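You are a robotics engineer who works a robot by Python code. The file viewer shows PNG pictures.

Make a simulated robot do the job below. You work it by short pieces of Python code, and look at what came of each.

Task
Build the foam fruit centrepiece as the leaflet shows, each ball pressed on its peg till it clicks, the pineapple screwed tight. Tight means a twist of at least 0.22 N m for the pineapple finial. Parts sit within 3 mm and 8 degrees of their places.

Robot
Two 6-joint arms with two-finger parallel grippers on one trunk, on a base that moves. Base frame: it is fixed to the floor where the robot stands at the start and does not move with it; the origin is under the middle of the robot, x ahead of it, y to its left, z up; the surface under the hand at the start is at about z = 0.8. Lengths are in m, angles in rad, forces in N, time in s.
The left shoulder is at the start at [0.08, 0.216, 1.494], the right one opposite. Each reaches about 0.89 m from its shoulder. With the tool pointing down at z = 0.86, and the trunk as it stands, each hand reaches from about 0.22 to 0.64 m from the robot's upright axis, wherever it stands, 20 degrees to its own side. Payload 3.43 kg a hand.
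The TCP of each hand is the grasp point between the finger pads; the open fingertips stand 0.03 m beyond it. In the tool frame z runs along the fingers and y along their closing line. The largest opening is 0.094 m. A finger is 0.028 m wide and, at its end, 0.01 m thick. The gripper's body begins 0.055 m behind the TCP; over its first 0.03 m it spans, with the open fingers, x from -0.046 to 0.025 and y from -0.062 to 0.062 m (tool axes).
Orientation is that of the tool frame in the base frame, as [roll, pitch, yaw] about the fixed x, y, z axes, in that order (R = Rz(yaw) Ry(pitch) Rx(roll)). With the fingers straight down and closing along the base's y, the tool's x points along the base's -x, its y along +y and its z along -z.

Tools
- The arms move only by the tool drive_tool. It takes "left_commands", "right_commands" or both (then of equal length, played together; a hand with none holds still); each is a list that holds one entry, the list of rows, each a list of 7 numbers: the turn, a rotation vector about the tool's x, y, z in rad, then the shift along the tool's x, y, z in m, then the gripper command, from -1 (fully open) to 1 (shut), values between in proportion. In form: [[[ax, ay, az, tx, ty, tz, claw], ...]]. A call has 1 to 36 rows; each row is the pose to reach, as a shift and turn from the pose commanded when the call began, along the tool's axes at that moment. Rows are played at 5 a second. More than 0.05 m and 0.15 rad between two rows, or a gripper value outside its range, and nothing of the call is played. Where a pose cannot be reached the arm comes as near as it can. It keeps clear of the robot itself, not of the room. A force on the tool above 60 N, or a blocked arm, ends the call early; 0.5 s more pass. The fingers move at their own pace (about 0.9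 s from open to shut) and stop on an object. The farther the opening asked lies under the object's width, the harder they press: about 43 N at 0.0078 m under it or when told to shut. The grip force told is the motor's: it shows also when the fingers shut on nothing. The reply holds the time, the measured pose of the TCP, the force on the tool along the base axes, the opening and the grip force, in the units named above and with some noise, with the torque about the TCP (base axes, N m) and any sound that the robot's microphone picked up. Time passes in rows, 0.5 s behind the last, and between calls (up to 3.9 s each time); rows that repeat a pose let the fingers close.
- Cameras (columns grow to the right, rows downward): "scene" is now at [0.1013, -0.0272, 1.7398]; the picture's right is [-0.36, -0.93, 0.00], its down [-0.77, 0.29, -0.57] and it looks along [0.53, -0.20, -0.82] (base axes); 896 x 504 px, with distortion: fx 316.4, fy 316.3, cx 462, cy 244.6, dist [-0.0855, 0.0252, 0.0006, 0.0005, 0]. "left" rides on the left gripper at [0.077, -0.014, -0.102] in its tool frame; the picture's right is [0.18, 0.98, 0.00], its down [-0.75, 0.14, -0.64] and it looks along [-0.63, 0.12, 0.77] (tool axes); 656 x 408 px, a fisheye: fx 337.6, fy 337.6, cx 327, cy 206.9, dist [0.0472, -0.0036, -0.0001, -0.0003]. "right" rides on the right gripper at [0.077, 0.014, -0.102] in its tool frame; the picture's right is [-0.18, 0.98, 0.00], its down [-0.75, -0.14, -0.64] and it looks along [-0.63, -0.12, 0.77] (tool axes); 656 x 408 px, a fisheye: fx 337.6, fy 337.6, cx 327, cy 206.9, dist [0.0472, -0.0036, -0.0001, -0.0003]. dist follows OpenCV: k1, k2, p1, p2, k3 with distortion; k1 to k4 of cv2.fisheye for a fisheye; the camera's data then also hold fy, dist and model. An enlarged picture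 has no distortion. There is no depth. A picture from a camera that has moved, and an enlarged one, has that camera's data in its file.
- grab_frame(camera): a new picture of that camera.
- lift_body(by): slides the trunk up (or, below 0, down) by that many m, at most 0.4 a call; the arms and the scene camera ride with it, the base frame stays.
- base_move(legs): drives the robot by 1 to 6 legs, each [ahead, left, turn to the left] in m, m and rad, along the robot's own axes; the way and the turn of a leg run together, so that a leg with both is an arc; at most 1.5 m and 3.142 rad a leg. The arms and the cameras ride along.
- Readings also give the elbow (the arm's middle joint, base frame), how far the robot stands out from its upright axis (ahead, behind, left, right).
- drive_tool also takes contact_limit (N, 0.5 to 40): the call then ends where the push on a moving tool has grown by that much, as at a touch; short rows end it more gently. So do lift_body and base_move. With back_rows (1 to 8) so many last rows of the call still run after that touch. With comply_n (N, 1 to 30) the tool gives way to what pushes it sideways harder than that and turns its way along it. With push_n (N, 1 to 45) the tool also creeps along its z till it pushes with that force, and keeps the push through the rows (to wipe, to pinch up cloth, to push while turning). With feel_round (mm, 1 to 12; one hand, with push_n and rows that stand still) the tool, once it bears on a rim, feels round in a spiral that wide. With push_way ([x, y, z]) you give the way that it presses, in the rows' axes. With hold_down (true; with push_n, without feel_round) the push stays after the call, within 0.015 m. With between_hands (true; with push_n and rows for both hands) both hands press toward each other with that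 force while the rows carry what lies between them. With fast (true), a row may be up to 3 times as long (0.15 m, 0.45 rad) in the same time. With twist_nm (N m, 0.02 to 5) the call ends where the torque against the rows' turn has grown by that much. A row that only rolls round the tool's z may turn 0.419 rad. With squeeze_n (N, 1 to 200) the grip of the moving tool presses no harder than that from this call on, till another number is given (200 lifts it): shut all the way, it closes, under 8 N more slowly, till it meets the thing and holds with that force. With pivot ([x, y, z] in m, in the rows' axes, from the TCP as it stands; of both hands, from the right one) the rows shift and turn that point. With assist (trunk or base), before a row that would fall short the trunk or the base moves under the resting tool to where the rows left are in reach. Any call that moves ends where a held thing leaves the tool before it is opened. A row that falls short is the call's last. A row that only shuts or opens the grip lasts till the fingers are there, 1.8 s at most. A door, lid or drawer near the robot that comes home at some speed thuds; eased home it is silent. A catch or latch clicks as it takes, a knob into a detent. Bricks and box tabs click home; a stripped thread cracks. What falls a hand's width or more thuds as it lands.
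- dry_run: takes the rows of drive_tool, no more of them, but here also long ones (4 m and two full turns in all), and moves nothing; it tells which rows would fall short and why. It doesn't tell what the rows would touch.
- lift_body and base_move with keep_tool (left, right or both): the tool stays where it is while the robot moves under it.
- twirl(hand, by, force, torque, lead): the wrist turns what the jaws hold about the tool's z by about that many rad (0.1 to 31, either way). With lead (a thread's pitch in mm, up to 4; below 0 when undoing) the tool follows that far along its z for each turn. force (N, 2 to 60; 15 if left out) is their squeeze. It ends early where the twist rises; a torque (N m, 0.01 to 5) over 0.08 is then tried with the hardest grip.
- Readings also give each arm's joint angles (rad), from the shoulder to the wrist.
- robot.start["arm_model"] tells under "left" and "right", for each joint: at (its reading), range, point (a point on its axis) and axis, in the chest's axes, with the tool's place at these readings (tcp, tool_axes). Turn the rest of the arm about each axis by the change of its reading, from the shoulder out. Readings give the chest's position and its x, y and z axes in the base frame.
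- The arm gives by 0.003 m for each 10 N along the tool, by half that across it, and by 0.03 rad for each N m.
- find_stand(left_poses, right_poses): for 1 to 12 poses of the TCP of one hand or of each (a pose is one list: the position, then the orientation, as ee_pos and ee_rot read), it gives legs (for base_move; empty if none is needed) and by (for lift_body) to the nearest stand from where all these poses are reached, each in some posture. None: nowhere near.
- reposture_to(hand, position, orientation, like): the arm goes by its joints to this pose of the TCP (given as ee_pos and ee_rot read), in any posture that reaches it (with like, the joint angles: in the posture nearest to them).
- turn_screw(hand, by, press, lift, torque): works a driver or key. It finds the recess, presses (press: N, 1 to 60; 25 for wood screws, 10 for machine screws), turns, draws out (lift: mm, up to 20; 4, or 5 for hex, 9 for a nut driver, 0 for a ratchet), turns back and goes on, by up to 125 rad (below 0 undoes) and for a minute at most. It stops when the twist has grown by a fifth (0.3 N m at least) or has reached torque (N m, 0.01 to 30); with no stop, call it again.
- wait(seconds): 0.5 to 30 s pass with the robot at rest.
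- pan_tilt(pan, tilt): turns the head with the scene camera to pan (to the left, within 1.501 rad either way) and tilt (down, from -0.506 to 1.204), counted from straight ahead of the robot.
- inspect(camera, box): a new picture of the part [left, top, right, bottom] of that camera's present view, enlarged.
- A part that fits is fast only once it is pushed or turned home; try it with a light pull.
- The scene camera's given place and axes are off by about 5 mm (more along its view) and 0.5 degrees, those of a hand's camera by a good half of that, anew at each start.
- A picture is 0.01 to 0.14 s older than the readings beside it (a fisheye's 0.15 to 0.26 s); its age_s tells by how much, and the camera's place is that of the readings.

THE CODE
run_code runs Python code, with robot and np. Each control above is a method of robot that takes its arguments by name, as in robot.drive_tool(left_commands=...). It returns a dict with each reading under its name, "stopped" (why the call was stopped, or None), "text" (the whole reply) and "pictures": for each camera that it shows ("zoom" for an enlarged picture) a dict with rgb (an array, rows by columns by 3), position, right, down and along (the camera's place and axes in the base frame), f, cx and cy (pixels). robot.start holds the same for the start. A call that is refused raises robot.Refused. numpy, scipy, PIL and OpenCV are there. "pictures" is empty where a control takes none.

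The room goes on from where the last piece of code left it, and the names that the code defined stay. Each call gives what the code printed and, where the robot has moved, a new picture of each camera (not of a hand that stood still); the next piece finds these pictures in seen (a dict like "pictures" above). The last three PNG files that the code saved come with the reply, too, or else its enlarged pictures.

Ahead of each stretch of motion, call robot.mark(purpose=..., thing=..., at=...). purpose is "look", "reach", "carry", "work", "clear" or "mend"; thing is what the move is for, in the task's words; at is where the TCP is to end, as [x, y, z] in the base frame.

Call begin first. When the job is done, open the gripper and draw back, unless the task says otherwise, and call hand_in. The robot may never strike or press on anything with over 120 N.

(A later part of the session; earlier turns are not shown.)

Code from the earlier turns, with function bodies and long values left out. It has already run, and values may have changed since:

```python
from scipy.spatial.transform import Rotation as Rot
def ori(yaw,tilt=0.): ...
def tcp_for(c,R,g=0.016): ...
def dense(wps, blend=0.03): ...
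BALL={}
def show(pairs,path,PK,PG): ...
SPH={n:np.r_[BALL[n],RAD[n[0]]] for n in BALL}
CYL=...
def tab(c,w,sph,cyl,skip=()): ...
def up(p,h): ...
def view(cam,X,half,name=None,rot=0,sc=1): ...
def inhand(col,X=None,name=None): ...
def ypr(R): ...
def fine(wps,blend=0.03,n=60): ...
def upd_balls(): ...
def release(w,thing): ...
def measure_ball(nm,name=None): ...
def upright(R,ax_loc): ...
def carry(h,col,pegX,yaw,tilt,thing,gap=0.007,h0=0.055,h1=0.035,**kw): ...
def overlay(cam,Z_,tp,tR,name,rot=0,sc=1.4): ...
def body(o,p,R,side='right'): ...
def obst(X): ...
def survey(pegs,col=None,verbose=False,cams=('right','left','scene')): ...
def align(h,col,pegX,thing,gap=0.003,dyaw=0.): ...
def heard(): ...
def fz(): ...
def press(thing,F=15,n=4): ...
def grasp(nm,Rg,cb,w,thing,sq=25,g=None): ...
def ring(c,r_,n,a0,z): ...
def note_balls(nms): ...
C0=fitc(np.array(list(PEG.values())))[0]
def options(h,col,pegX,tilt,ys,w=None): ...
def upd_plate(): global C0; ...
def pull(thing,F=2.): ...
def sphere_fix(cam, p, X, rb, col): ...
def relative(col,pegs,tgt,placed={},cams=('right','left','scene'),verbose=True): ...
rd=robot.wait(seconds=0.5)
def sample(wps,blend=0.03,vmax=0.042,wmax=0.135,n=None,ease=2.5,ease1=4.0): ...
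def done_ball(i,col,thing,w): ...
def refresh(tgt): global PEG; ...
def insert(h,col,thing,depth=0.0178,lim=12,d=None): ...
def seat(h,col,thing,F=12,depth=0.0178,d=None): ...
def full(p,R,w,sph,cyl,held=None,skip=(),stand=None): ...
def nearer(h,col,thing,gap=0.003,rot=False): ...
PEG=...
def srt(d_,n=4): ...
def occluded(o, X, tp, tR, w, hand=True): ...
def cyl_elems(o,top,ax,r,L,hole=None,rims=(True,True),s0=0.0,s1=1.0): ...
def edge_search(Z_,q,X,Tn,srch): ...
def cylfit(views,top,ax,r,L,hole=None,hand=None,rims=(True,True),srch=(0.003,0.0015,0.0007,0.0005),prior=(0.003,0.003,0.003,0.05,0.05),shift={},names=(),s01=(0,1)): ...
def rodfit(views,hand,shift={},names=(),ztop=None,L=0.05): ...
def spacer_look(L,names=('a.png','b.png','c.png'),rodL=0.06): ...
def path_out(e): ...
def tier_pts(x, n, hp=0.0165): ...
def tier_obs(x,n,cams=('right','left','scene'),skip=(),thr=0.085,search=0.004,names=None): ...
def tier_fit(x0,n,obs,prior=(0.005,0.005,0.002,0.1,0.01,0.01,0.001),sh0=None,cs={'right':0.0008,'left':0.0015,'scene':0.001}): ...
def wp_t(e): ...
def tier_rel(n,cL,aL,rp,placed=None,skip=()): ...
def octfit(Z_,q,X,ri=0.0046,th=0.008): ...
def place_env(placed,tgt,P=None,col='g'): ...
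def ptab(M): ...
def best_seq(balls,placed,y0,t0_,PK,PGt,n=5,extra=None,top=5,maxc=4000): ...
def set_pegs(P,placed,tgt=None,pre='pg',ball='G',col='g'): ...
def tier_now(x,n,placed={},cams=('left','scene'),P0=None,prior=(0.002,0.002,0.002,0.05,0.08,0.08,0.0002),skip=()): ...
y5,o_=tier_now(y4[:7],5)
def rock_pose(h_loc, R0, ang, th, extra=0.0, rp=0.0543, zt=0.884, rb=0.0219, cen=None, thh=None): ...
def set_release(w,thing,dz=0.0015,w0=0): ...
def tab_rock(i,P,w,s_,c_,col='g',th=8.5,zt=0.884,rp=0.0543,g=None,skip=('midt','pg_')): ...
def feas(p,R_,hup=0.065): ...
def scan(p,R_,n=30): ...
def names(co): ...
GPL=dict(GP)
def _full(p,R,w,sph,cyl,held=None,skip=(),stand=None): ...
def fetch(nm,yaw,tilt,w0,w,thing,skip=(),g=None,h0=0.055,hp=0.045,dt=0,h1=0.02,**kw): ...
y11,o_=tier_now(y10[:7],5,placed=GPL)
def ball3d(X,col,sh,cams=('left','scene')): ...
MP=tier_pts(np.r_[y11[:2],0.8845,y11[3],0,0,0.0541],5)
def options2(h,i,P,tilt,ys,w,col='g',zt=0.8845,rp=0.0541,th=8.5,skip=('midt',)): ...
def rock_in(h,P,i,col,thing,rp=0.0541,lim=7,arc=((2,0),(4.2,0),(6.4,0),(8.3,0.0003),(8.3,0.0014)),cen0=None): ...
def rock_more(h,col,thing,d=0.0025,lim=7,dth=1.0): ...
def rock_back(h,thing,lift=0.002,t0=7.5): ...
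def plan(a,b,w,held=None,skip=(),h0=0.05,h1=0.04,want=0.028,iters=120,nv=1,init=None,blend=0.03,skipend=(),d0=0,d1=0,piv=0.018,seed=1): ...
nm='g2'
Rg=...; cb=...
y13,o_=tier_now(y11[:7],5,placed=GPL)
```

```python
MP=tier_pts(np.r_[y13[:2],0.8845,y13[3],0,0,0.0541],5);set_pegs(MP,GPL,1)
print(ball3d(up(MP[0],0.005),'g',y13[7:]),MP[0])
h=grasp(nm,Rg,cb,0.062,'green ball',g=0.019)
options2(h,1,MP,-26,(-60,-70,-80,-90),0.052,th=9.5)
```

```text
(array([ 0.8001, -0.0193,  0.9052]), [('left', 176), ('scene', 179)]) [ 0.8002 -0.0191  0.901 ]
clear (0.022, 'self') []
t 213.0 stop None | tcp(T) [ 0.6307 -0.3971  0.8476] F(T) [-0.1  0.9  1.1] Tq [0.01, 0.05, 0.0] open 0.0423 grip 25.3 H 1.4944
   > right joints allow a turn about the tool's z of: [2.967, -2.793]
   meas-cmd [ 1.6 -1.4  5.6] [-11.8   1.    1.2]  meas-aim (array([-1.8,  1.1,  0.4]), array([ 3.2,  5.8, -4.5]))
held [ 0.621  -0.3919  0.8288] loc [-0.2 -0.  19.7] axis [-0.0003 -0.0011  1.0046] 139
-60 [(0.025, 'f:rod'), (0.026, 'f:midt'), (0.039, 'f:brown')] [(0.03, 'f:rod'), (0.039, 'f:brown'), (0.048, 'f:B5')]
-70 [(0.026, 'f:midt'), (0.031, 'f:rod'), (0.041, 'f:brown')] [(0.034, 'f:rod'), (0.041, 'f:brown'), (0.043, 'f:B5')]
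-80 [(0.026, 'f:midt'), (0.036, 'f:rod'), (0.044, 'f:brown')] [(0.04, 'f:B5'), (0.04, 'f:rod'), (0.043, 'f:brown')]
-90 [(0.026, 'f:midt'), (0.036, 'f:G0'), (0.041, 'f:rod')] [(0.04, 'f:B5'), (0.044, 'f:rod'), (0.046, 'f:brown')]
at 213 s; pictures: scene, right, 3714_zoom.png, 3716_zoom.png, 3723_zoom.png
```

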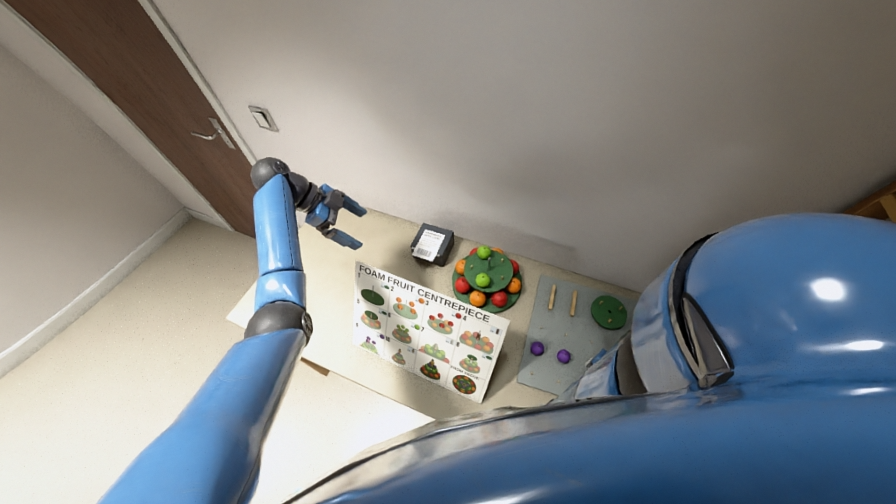

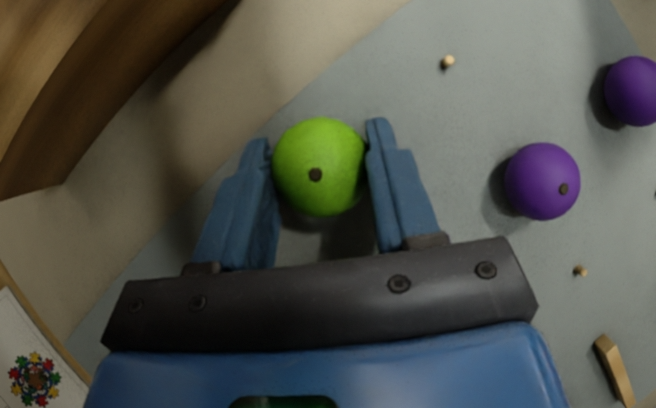

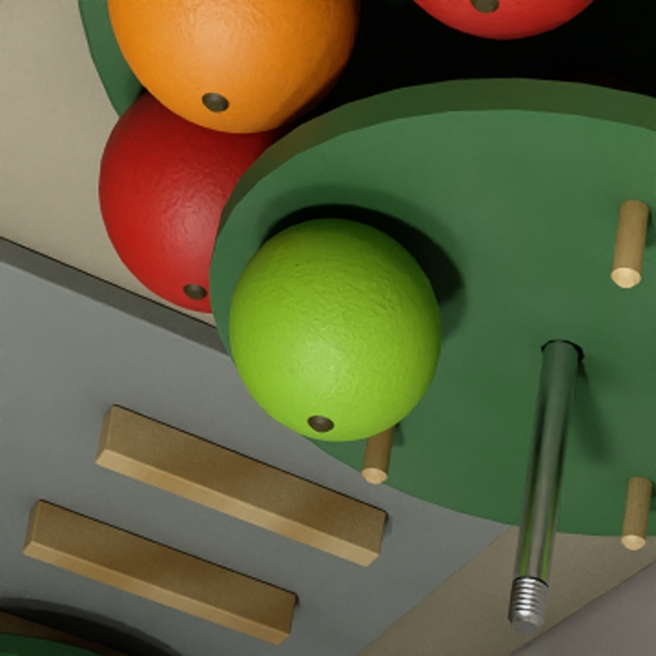

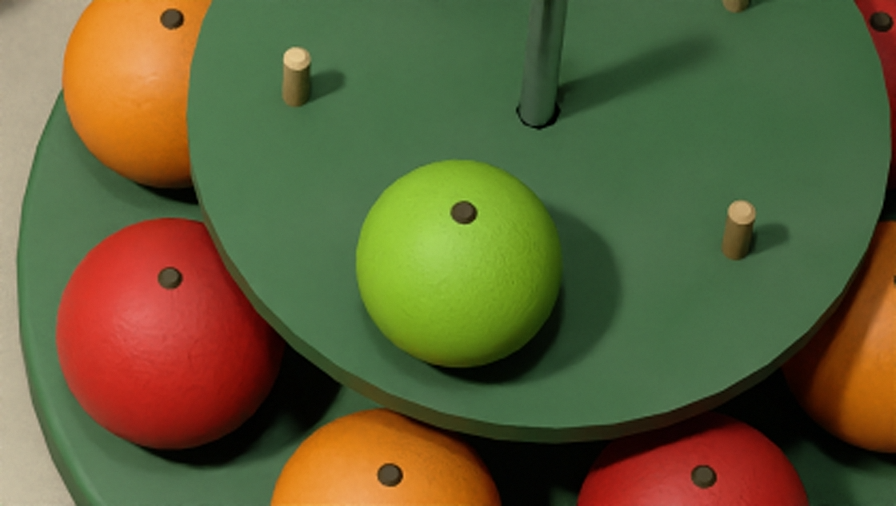

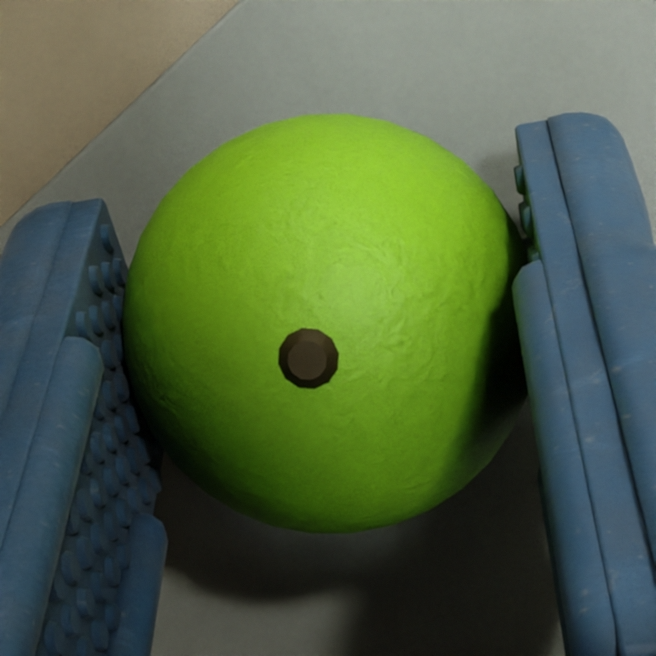

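```python
carry(h,'g',MP[1],-72,-26,'green ball',gap=0.010,h0=0.03,h1=0.02,settle=2,minc=0.018,nv=2,iters=500,want=0.027,init=[0.0,0.0,0.0,0,0.03,0.03,-0.02,0.0,0,0.1])
o_,h=relative('g',MP,1,GPL);view('left',up(MP[1],0.02),0.08,'b.png',rot=2);view('right',MP[1],0.06,'a.png');
```

```text
seat (0.023, 'f:midt')
via [ 0.02  -0.032 -0.005 -0.074  0.014 -0.037 -0.101 -0.028  0.08   0.021] cost 0.531
clear (0.026, 'self') []
rows 16
t 216.3 stop None | tcp(T) [ 0.8397 -0.081   0.9554] F(T) [-0.   0.9  1. ] Tq [-0.02, 0.01, 0.04] open 0.042 grip 25.3 H 1.4944
   > right joints allow a turn about the tool's z of: [1.396, -4.538]
   meas-cmd [ 1.1 -0.2  4.1] [-11.3  -4.4   3.9]  meas-aim (array([-0.2, -1.1,  4.1]), array([-0.6, -2.7,  2.4]))
right:2,B3,B0,held left:2,4,B3,B0,held scene:4,B3,B0,held | plate [0.1 0. ] -0.09 cams [-0.1  0.3 -0.1 -0.1  0.5 -1.4  0.3 -0.7  0.1] maxres 0.9
off [ 0.2 -2. ] +- [0.3 0.3] gap 11.0 axis [0.03  0.012] loc [-2.3  0.  22.5]
at 216 s; pictures: scene, right, b.png, a.png
```

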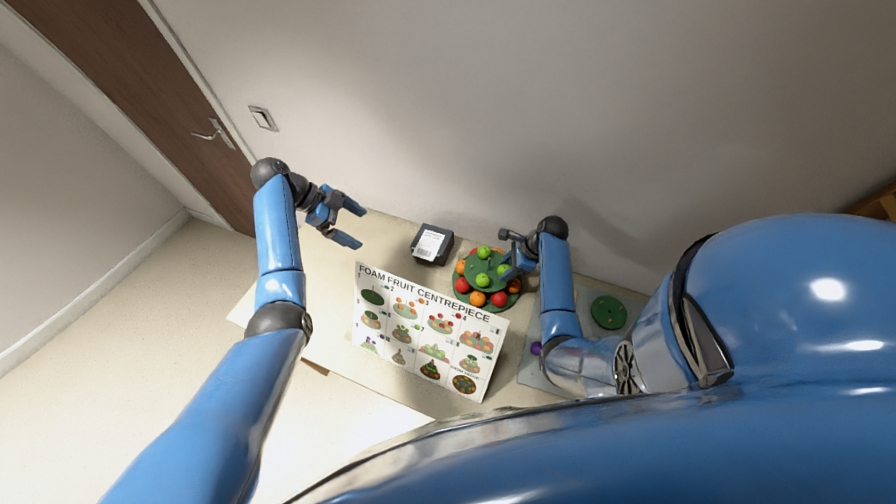

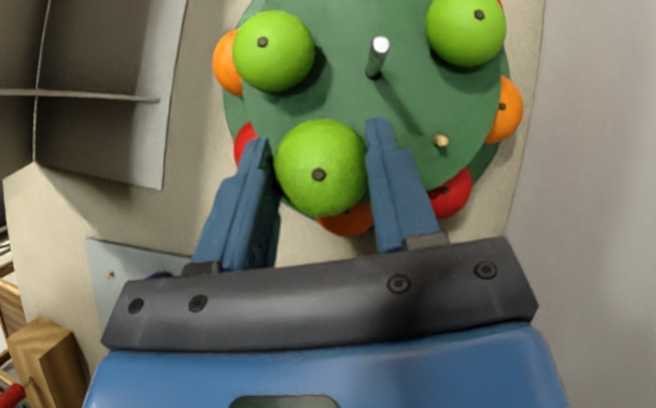

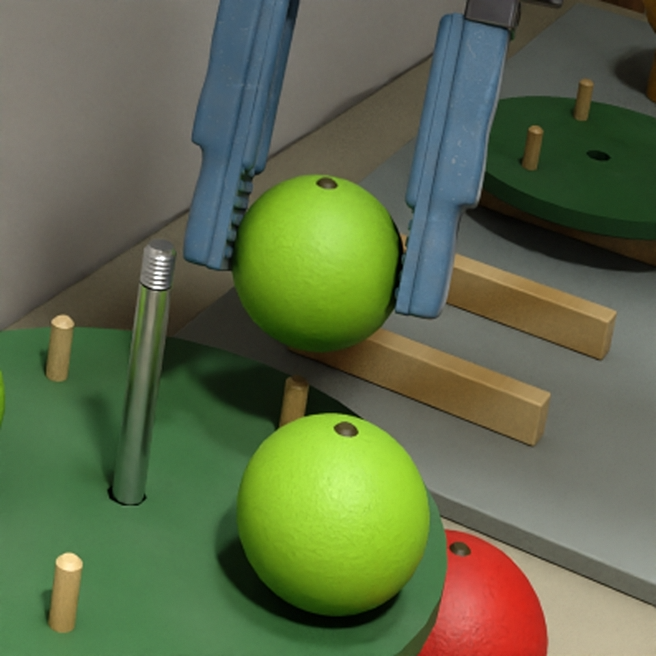

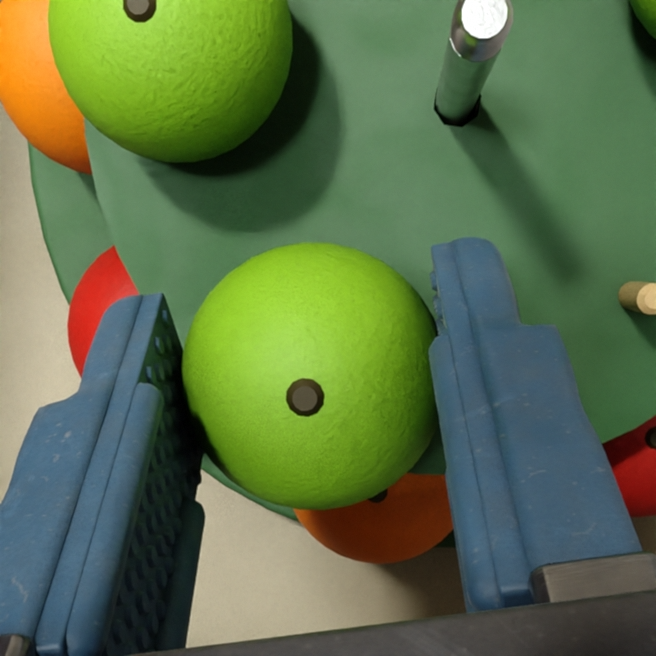

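```python
print(rd['text'][:300],rd.get('heard'))
view('scene',[0.70,-0.33,0.82],0.16,'a.png');view('left',[0.70,-0.36,0.82],0.14,'b.png',rot=2);view('right',[0.69,-0.3,0.82],0.12,'c.png');
for n_ in('p1','p2'):
    for c in('scene','right','left'):
        try:
            Z_=view(c,BALL[n_],0.032);s_=sphere_fix(c,Z_,BALL[n_],0.0189,'p')
            if s_: print(n_,c,s_['n'],((s_['o']+s_['d']*(BALL[n_][2]-s_['o'][2])/s_['d'][2]-BALL[n_])*1000).round(1))
        except Exception as ex: print(n_,c,'-')
```

```text
clock: 216.3
left_ee_pos: [0.7334, 0.1781, 1.159]
left_ee_rot: [3.141, 0.61, 1.854]
left_force: [0.2, 1.1, 0.8]
left_mean force: [-0.17, 0.0, 0.13]
left_torque: [-0.01, 0.01, 0.01]
left_opening: 0.094
left_grip_force: 0.1
left_joint angles: [-0.07, 0.787, 0.0, 1.098, 0.646, -1.951, -1.56]
left_elbow None
p1 scene 119 [ 0.5 -0.3  0. ]
p1 left 90 [-0.3  0.7  0. ]
p2 left 85 [-0.2  0.6  0. ]
at 216 s; pictures: a.png, b.png, c.png
```

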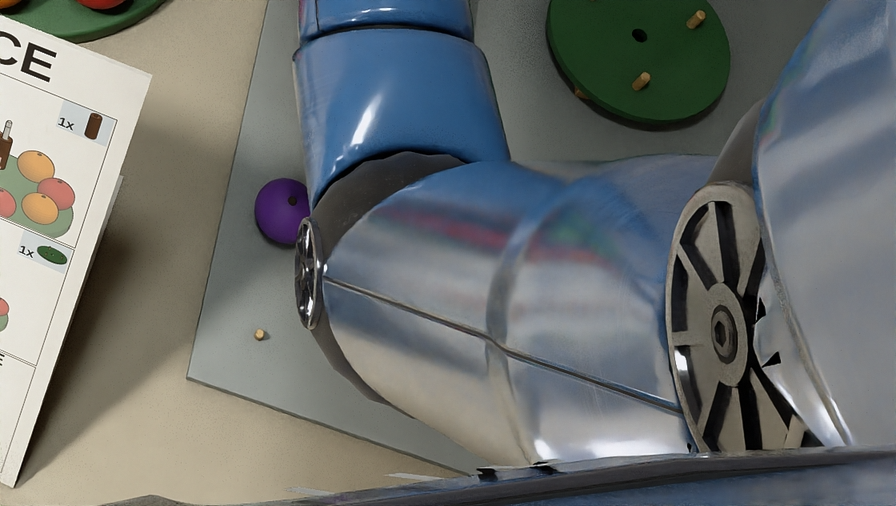

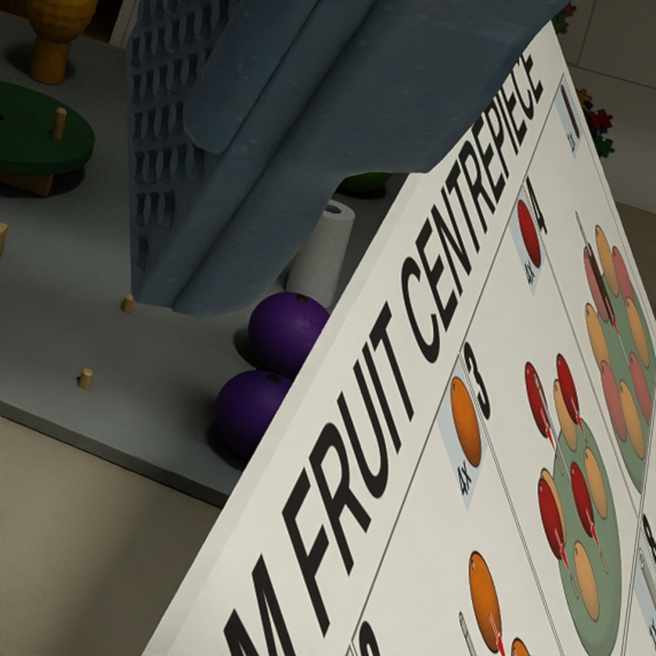

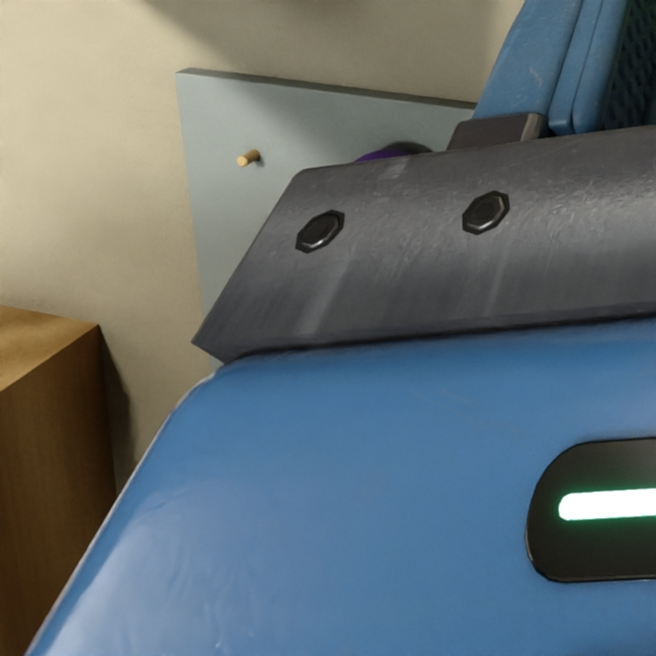

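```python
ARC=((2.3,0),(4.7,0),(7,0),(9.2,0.0003),(9.5,0.0014),(9.5,0.0025))
ok=rock_in(h,MP,1,'g','green ball',arc=ARC)
view('left',up(MP[1],0.0),0.09,'b.png',rot=2);
```

```text
t 219.5 stop None | tcp(T) [ 0.8376 -0.0847  0.9174] F(T) [0.2 1.  3.6] Tq [0.14, -0.12, -0.01] open 0.042 grip 25.3 H 1.4945
   > right joints allow a turn about the tool's z of: [1.571, -4.363]
   > heard: snap
   meas-cmd [1.6 0.2 4.6] [ -9.  -11.4   4.4]  meas-aim (array([0.4, 0.9, 0.5]), array([ 2.4, -7. ,  0.6]))
ball below level seat 9.6 loc [-2.3  0.  22.4] axis [-0.059 -0.161  0.99 ] HEARD snap
at 219 s; pictures: scene, right, b.png
```

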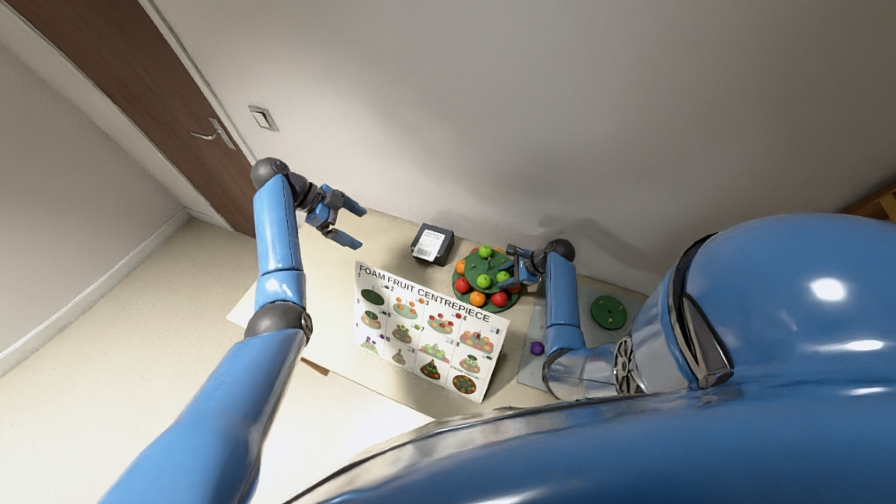

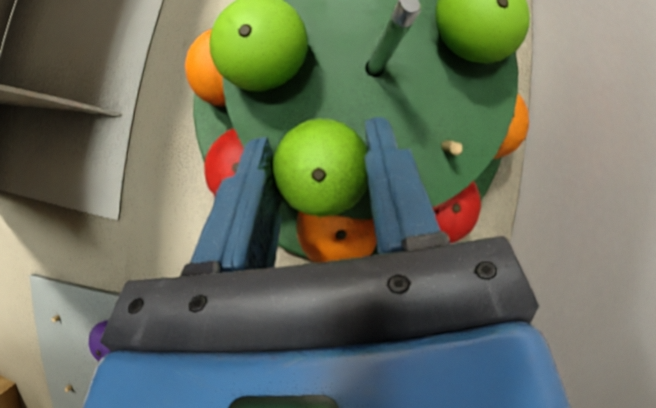

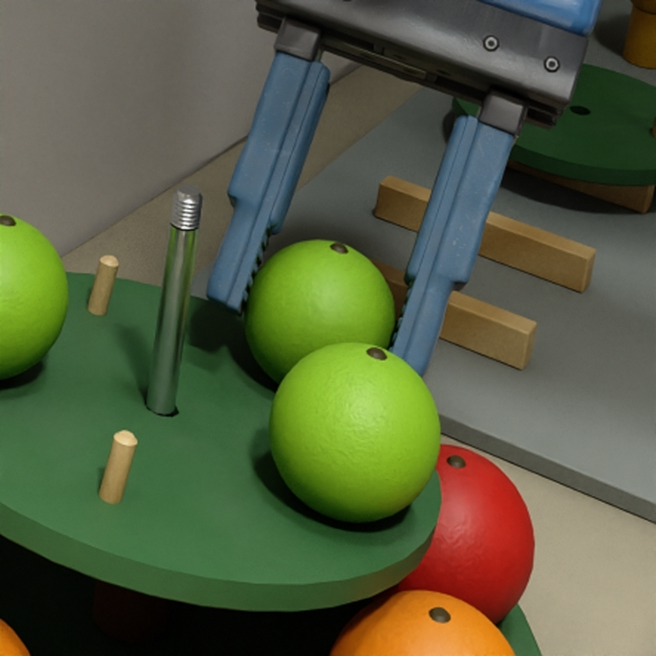

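```python
rock_back(h,'green ball',t0=8.5)
GPL[1]=('g',0.9053)
y14,o_=tier_now(y13[:7],5,placed=GPL,cams=('right','left','scene'));print(inhand('g')['c'])
set_pegs(MP,GPL)
PGg={}
for i in (2,4):
    s_,c_=place_env([0,1,3],i);c_={k:v for k,v in c_.items() if not k.startswith('pg')};PGg[i,1,1]=tab_rock(i,MP,0.051,s_,c_,th=9.5,g=0.019)
PKg={n_:tab(BALL[n_],0.062,SPH,CYL,skip=(n_,)) for n_ in('g3','g5')}
rs=best_seq(list(PKg),[0,1,3],np.radians(-72),np.radians(-26),PKg,PGg,top=4)
for c,pairs,path in rs: print(round(c,2));show(pairs,path,PKg,PGg)
for k_ in PGg: print(k_);ptab(PGg[k_])
view('left',up(MP[1],0.0),0.09,'b.png',rot=2);
```

```text
t 220.8 stop None | tcp(T) [ 0.8383 -0.0791  0.9301] F(T) [ 0.2  1.  -1.3] Tq [-0.04, -0.01, -0.03] open 0.042 grip 24.9 H 1.4944
   > right joints allow a turn about the tool's z of: [1.396, -4.538]
   meas-cmd [ 1.7 -1.2  3.2] [-10.1   1.7   1.2]  meas-aim (array([ 0.4, -1.3,  0.6]), array([-1.1, 13.1, -3.3]))
mean F [ 0.2  1.  -1.3] 
right:B6,B0,B4,B7 left:B2,B4,B5,B3,B1 scene:B6,B2,B4,B5,B3 | plate [-0.3 -1.4] -0.07 cams [ 0.5 -0.1  1.  -1.5  0.8 -0.1 -0.2 -0.5  0.3] maxres 1.3
right 2:0.15(0.5,1.4)
left 2:0.11(-1.8,0.0) 4:0.14(-1.7,1.0)
scene -2:0.07(1.7,-0.8) 4:0.10(1.4,-0.9)
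tier c [ 0.8544 -0.0203  0.8856] ang [179.2    1.93  -0.85] r 0.0541 sd [ 0.9  0.8  1.1  3.9 35.2 49.5  0.2] cams [ 0.5 -0.1  1.  -1.6  0.8 -0.1 -0.1 -0.5  0.3] maxres 0.5
plate [ 0.8539 -0.0204  0.84  ] -0.07
[ 0.837  -0.0719  0.9084]
1.72
('g3', (4, 1, 1), 6, -70, -70) 0.031 0.024
('g5', (2, 1, 1), 12, -90, -80) 0.03 0.023
1.73
('g5', (2, 1, 1), 12, -90, -80) 0.03 0.023
('g3', (4, 1, 1), 6, -70, -70) 0.031 0.024
1.75
('g3', (2, 1, 1), 6, -80, -80) 0.034 0.022
('g5', (4, 1, 1), 12, -90, -100) 0.03 0.024
1.88
('g5', (4, 1, 1), 12, -90, -70) 0.03 0.024
('g3', (2, 1, 1), 12, -80, -80) 0.035 0.023
(2, 1, 1)
    -130-120-110-100 -90 -80 -70 -60 -50 -40 -30 -20 -10   0  10  20  30  40  50  60  70  80  90 100 110 120 130 140 150 160 170 180
 -30  20  19  13   7   9  19   .   .   .   .   .   .   .   .   .   .   .   .   .   .   .   .   .  12  16  13   7   .   .   .   .   .
 -24  20  19  15   9  10  19   6   .   .   .   .   .   .   .   .   .   .   .   .   .   .   .   8  14  19  14   8   7   .   .   .   .
 -18  20  20  17  11  12  19  12   .   .   .   .   .   .   .   .   .   .   .   .   .  11  14  11  18  21  15  10  13   9   8   9   9
 -12  19  19  19  13  13  20  19  12   5   .   .   .   .   .   .   .   .   .   5  11  17  13  15  23  21  16  12  16  14  13  15  12
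  -6  10  18  18  16  15  21  22  20  19  16  14  12  11  11  11  12  14  16  19  19  17  15  19  22  21  17  15  19  15   8   .   .
   0   .  12  18  19  17  22  21  19  18  22  20  17  20  21  19  17  18  18  20  21  18  19  17  22  21  19  18  15   4   .   .   .
   6   .   7  17  15  19  22  21  17  15  19  17  15  19  21  21  17  15  19  20  20  18  16  15  21  22  20  19   6   .   .   .   .
  12   .   .  17  13  15  23  21  16  12  16  14  13  17  17  19  13  15  18  20  19  19  13  13  20  19  12   5   .   .   .   .   .
  18   .   .  11  14  11  18  21  15  10  13   9   8   9   9  12  10  16  18  20  20  17  11  12  19  12   .   .   .   .   .   .   .
  24   .   .   .   .   8  14  19  14   8   7   .   .   .   .   5  11  15  18  20  19  15   9  10  19   6   .   .   .   .   .   .   .
  30   .   .   .   .   .  12  16  13   7   .   .   .   .   .   .   5  15  19  20  19  13   7   9  19   .   .   .   .   .   .   .   .
(4, 1, 1)
    -130-120-110-100 -90 -80 -70 -60 -50 -40 -30 -20 -10   0  10  20  30  40  50  60  70  80  90 100 110 120 130 140 150 160 170 180
 -30   .   .   .   .   4   9  11   8  13  16  12   .   .   .   .   .   .   .   .   .   .   .   .   .   .   .  19   7   .   .   .   .
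 -24   .   .   .   .   5  10  13   9  14  20  15   8   .   .   .   .   .   .   .   .   .   .   .   .   .  19  20  11   5   .   .   .
 -18   .   .   .   .   7  13  16  11  15  21  19  11  13  16   .   .   .   .   .   .   .   .   .  20  22  20  20  15  10   6   .   .
 -12   .   5   6   8  11  15  18  14  16  22  23  15  13  17  19  20  19  16  14  18  22  24  21  22  24  21  21  16  13  10   8   6
  -6   .  12  13  14  15  16  17  16  18  22  24  20  15  17  19  20  19  19  16  19  22  23  20  22  24  21  20  18  17  15  14  13
   0   .  20  20  20  18  20  20  19  19  20  20  19  19  18  20  20  19  18  18  20  20  20  18  20  20  19  19  20  20  19  19  18
   6   .  19  22  23  20  22  24  21  20  18  17  15  14  13  12  11  11  10  11  12  13  14  15  16  17  16  18  22  24  20  15  17
  12   .  16  22  24  21  22  24  21  21  16  13  10   8   6   5   4   .   .   4   5   6   8  11  15  18  14  16  22  23  15  13  17
  18   .   .   .   .   .  20  22  20  20  15  10   6   .   .   .   .   .   .   .   .   .   .   7  13  16  11  15  21  19  11  13  16
  24   .   .   .   .   .   .   .  19  20  11   5   .   .   .   .   .   .   .   .   .   .   .   5  10  13   9  14  20  15   8   .   .
  30   .   .   .   .   .   .   .   .  19   7   .   .   .   .   .   .   .   .   .   .   .   .   4   9  11   8  13  16  12   .   .   .
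at 221 s; pictures: scene, right, b.png
```

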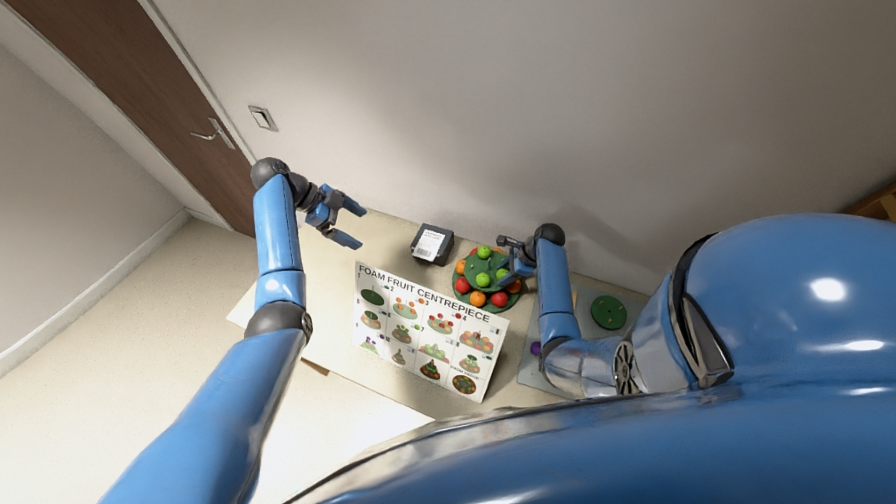

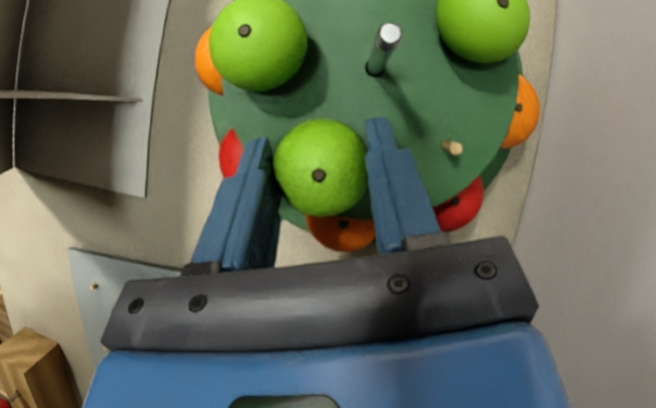

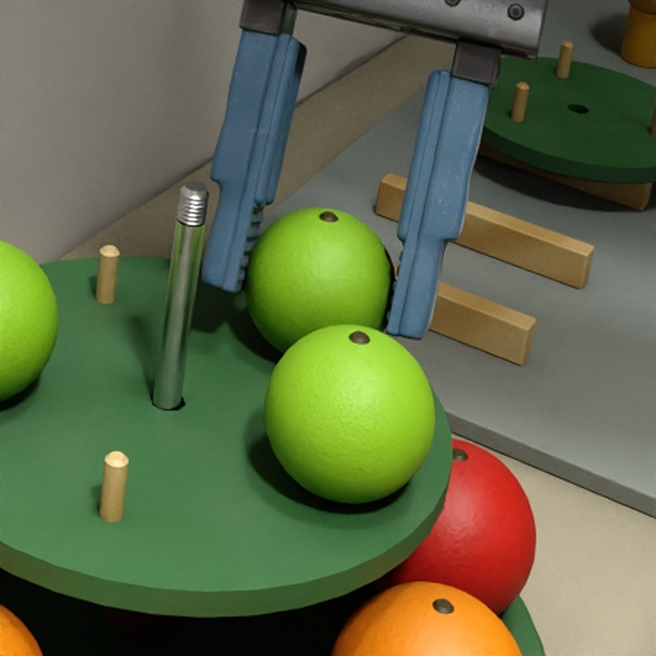

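```python
set_release(0.052,'green ball',dz=0.002)
nm='g3';Rg,cb=fetch(nm,-72,7,0.052,0.062,'green ball',skip=('midt','G1'),h0=0.05,d0=3,g=0.019,nv=1,iters=250)
y15,o_=tier_now(y13[:7],5,placed=GPL)
view('left',y5[:3],0.09,'b.png',rot=2);
```

```text
meas-cmd [ 3.2 -1.3  3.3] [-13.2  -1.1   1.9]  meas-aim (array([ 1.5, -0.1,  0.1]), array([-3.1, -2.7,  0.7]))
released 0.0522 [-0.5 -0.7  0.6] None
via [-0.007 -0.026 -0.019  0.     0.023] cost 0.608
clear (0.034, 'f:rod') []
rows 19
t 225.5 stop None | tcp(T) [ 0.702  -0.5406  0.8913] F(T) [-0.5  1.1  0.6] Tq [-0.03, -0.02, 0.01] open 0.0622 grip 0.0 H 1.4944
   > right joints allow a turn about the tool's z of: [2.443, -3.491]
   meas-cmd [2.9 0.2 7.7] [-7.3 -4.1  4.7]  meas-aim (array([ 0.2,  1.9, -0.4]), array([ 3.9, -1.5,  3.3]))
g3 by size [ 0.704  -0.5437  0.8284] by height [ 0.704  -0.5438  0.8282] prior [ 0.7038 -0.5443  0.8282] n 180 dot [ 0.7039 -0.5436  0.8503]
right: left:B2,B4,B5,B3,B1 scene:B6,B0,B2,B4,B7,B5,B3 | plate [-0.8 -1.1] -0.04 cams [-0.   0.  -0.  -1.1  1.2 -0.3  0.3 -0.8  0.7] maxres 0.8
left 2:0.11(-1.2,-1.3) 4:0.14(-1.1,-1.5)
scene 2:0.11(1.5,0.4) 4:0.10(1.3,0.5)
tier c [ 0.8538 -0.0204  0.8843] ang [179.29   0.58  -0.39] r 0.0541 sd [ 0.9  0.8  1.1  3.6 35.  49.   0.2] cams [-0.   0.  -0.  -1.2  1.2 -0.3  0.3 -0.9  0.8] maxres 0.3
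plate [ 0.8534 -0.0202  0.84  ] -0.04
at 226 s; pictures: scene, right, a.png, b.png
```

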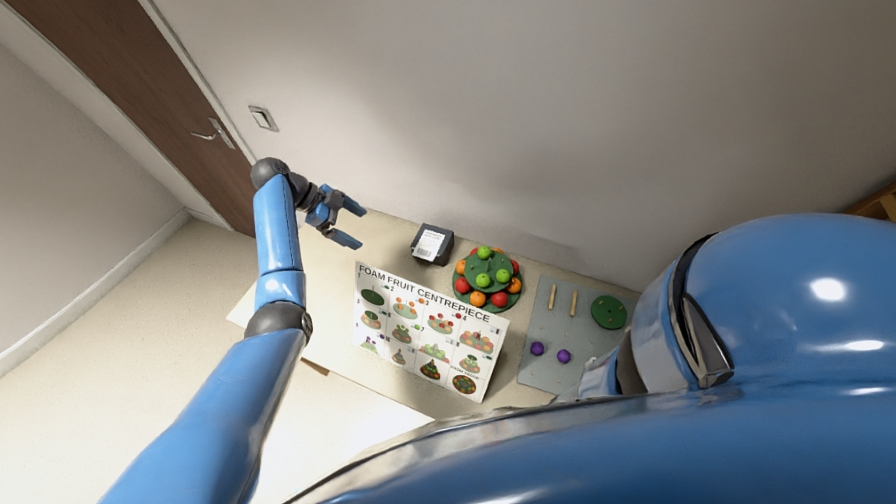

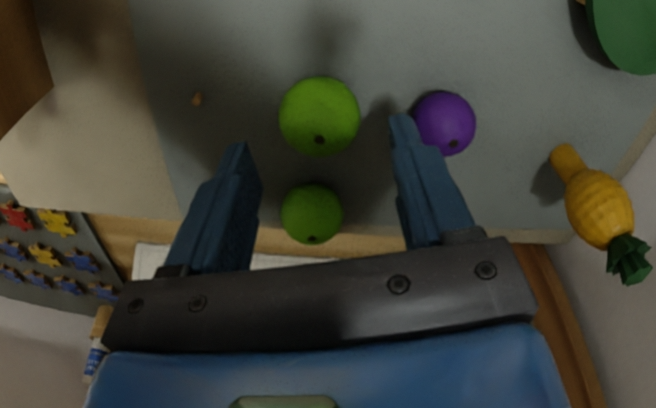

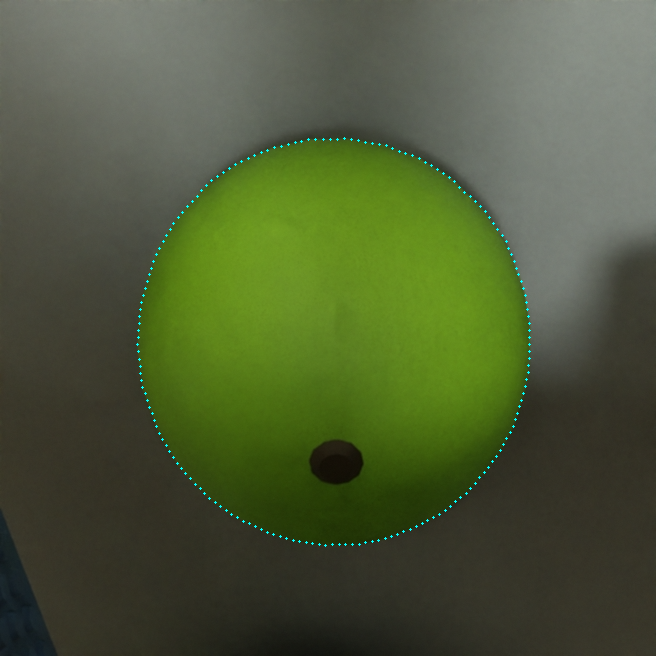

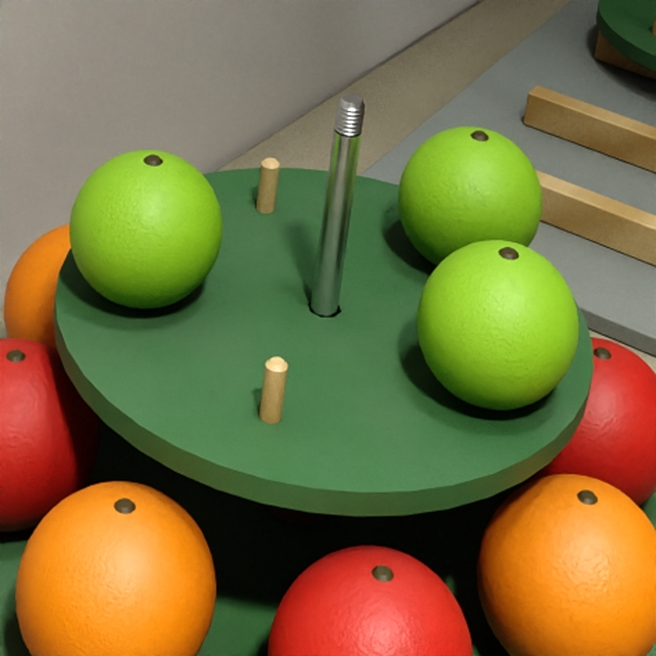

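```python
PINE=[('right',view('right',[0.885,-0.555,0.865],0.075,'c.png')),('left',view('left',[0.885,-0.555,0.865],0.075))]
for i in PEG: PEG[i]=o_['move'](PEG[i])
upd_plate();CYL['midt'][:2]=C0;CYL['brown'][:2]=C0
MP=tier_pts(np.r_[y15[:2],0.8845,y15[3],0,0,0.0541],5);set_pegs(MP,GPL,4)
h=grasp(nm,Rg,cb,0.062,'green ball',g=0.0185)
options2(h,4,MP,7,(-60,-70,-80),0.051,th=9.5)
carry(h,'g',MP[4],-71,7,'green ball',gap=0.010,h0=0.06,h1=0.045,settle=2,minc=0.018,nv=1,iters=250,want=0.028)
o_,h=relative('g',MP,4,GPL);view('left',up(MP[4],0.02),0.08,'b.png',rot=2);view('right',MP[4],0.06,'a.png');
```

```text
plate [ 0.8534 -0.0202] -1.4148141434526442
clear (0.03, 'f:p3') []
t 228.4 stop None | tcp(T) [ 0.7025 -0.544   0.8463] F(T) [-0.5 -0.3  0.6] Tq [-0.02, 0.04, -0.01] open 0.0427 grip 25.1 H 1.4945
   > right joints allow a turn about the tool's z of: [2.443, -3.491]
   meas-cmd [ 1.6 -0.8  7.1] [-12.3  -1.1   7. ]  meas-aim (array([-1.5, -0.7, -0.5]), array([-5. ,  3. ,  2.3]))
held [ 0.702  -0.5431  0.8291] loc [ 1.4 -0.  17.5] axis [-0.0017  0.0097  1.0045] 144
-60 [(0.018, 'f:G0'), (0.022, 'leaf'), (0.029, 'f:midt')] [(0.033, 'leaf'), (0.039, 'f:B2'), (0.042, 'f:brown')]
-70 [(0.021, 'f:G0'), (0.025, 'f:G3'), (0.025, 'leaf')] [(0.037, 'leaf'), (0.044, 'f:B2'), (0.046, 'f:B3')]
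-80 [(0.019, 'f:G3'), (0.027, 'leaf'), (0.028, 'f:midt')] [(0.04, 'leaf'), (0.042, 'f:B3'), (0.045, 'f:brown')]
seat (0.019, 'f:G0')
via [ 0.026 -0.02   0.062  0.012 -0.075] cost 0.773
clear (0.025, 'leaf') []
rows 22
t 233.2 stop None | tcp(T) [0.8362 0.0326 0.954 ] F(T) [-0.4  0.2 -0.4] Tq [-0.02, 0.0, 0.0] open 0.0424 grip 24.6 H 1.4944
   > right joints allow a turn about the tool's z of: [0.873, -4.887]
   meas-cmd [-1.2 -0.1  1.4] [-9.5 -7.   6. ]  meas-aim (array([-1.5, -0.7,  3.3]), array([ 1.3, -3.7,  3.7]))
right:4,B3,B1,held left:4,B3,B0,B1,held scene: | plate [0.4 0.2] -0.23 cams [ 0.3  0.1 -0.5 -0.9 -0.2 -0.6  0.   0.   0. ] maxres 0.7
off [-2.  -1.4] +- [0.3 0.7] gap 12.1 axis [-0.009 -0.004] loc [ 1.1  0.  19.4]
at 233 s; pictures: scene, right, c.png, b.png, a.png
```

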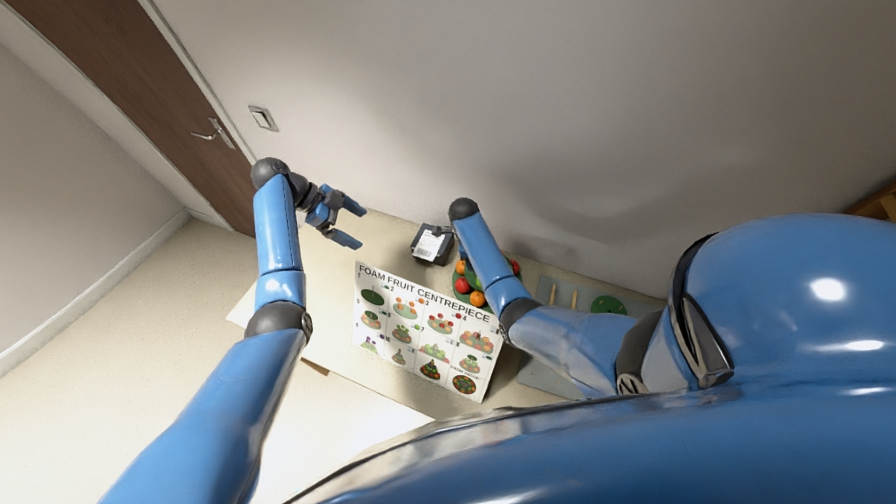

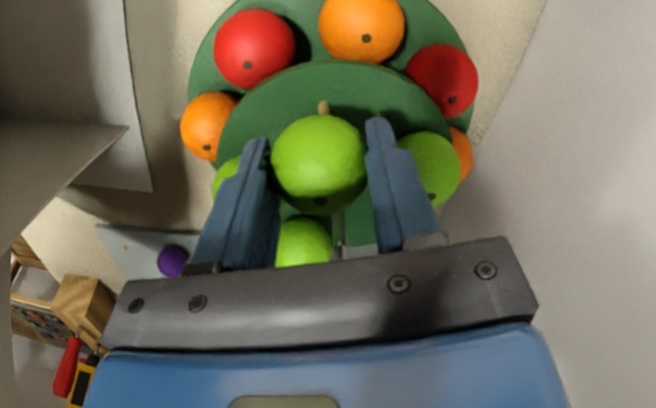

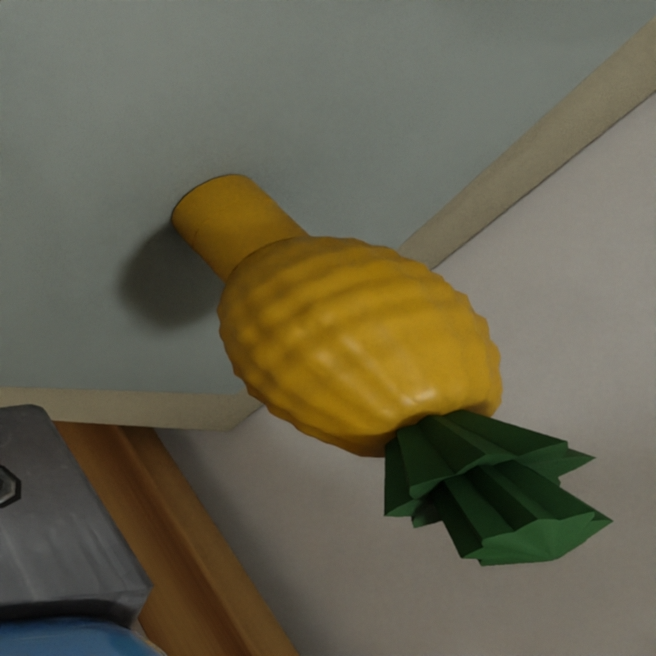

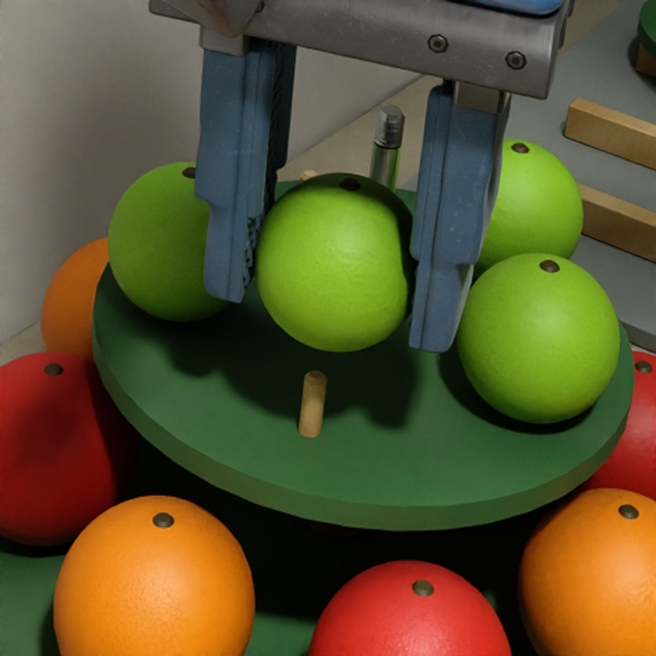

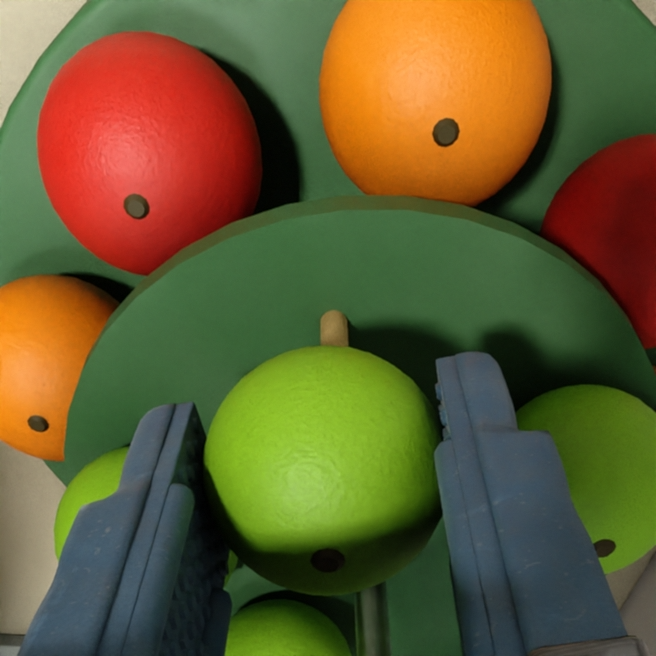

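```python
ok=rock_in(h,MP,4,'g','green ball',arc=ARC)
view('left',up(MP[4],0.0),0.09,'b.png',rot=2);
```

```text
t 236.3 stop None | tcp(T) [0.8367 0.0386 0.9156] F(T) [-0.2  0.2  2.2] Tq [-0.06, -0.01, -0.02] open 0.0424 grip 24.0 H 1.4945
   > right joints allow a turn about the tool's z of: [0.873, -5.061]
   > heard: snap
   meas-cmd [-0.3 -0.9  4. ] [-8.3 -7.9  4.7]  meas-aim (array([ 0.7, -0.4,  2.6]), array([ 1.2, -0.9, -1.3]))
ball below level seat 7.4 loc [ 1.2  0.  19.4] axis [-0.05  0.16  0.99] HEARD snap
at 236 s; pictures: scene, right, b.png
```

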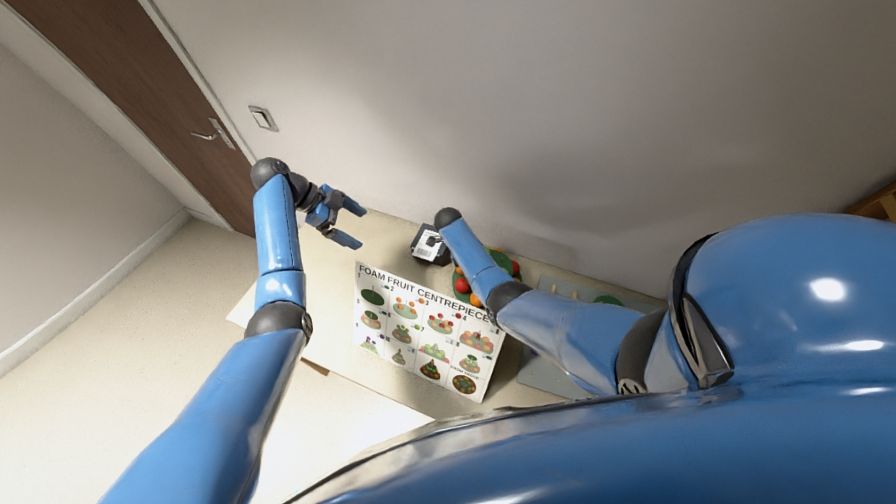

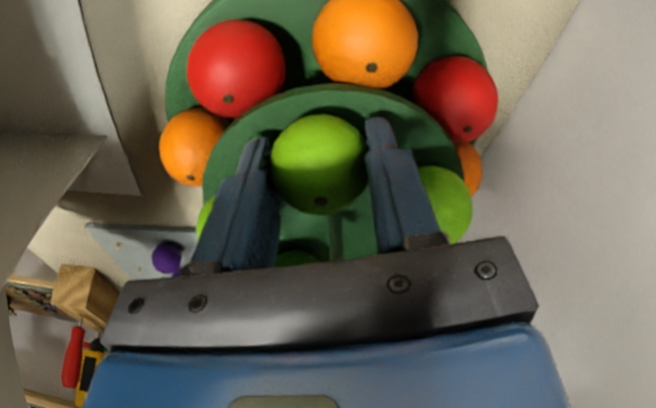

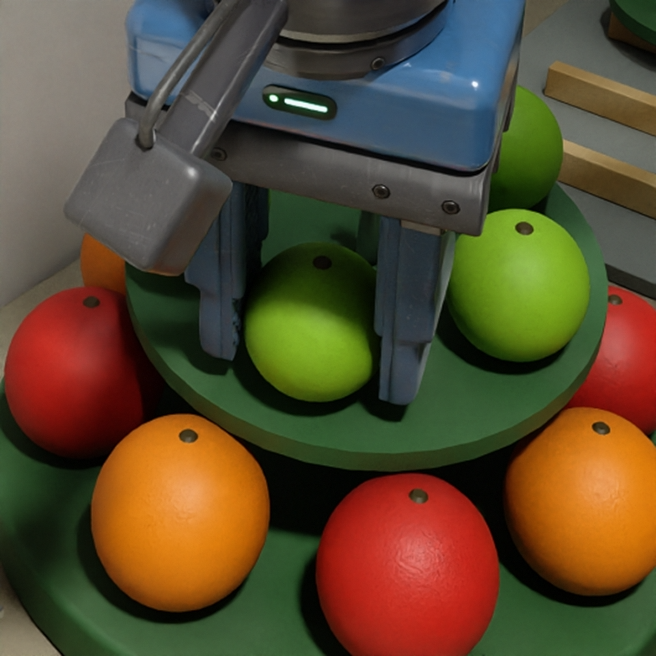

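```python
rock_back(h,'green ball',t0=8.0)
GPL[4]=('g',0.9053);set_pegs(MP,GPL)
o2,_=relative(None,MP,np.r_[C0,0.9],GPL);hh=inhand('g');print(hh['c'],hh['loc']*1000,hh['axis'])
view('left',up(MP[4],0.0),0.09,'b.png',rot=2);
```

```text
t 238.3 stop None | tcp(T) [0.8387 0.0306 0.9269] F(T) [ 0.5  0.2 -0.9] Tq [0.04, -0.02, 0.04] open 0.0424 grip 24.2 H 1.4944
   > right joints allow a turn about the tool's z of: [0.873, -4.887]
   meas-cmd [-0.9 -0.5  3.3] [-10.3  -5.6   4.3]  meas-aim (array([-0.6,  0.4,  0.5]), array([-2. ,  2.3, -0.4]))
mean F [ 0.5  0.2 -0.9] 
right:B4 left:2,B3,B0,B4 scene: | plate [ 0.2 -0.7] -0.01 cams [-0.  -0.1  0.1  0.2  0.  -0.3  0.   0.   0. ] maxres 1.4
[0.8378 0.0319 0.9081] [ 1.2211  0.0387 19.2871] [ 0.0041 -0.005   1.0045]
at 238 s; pictures: scene, right, b.png
```

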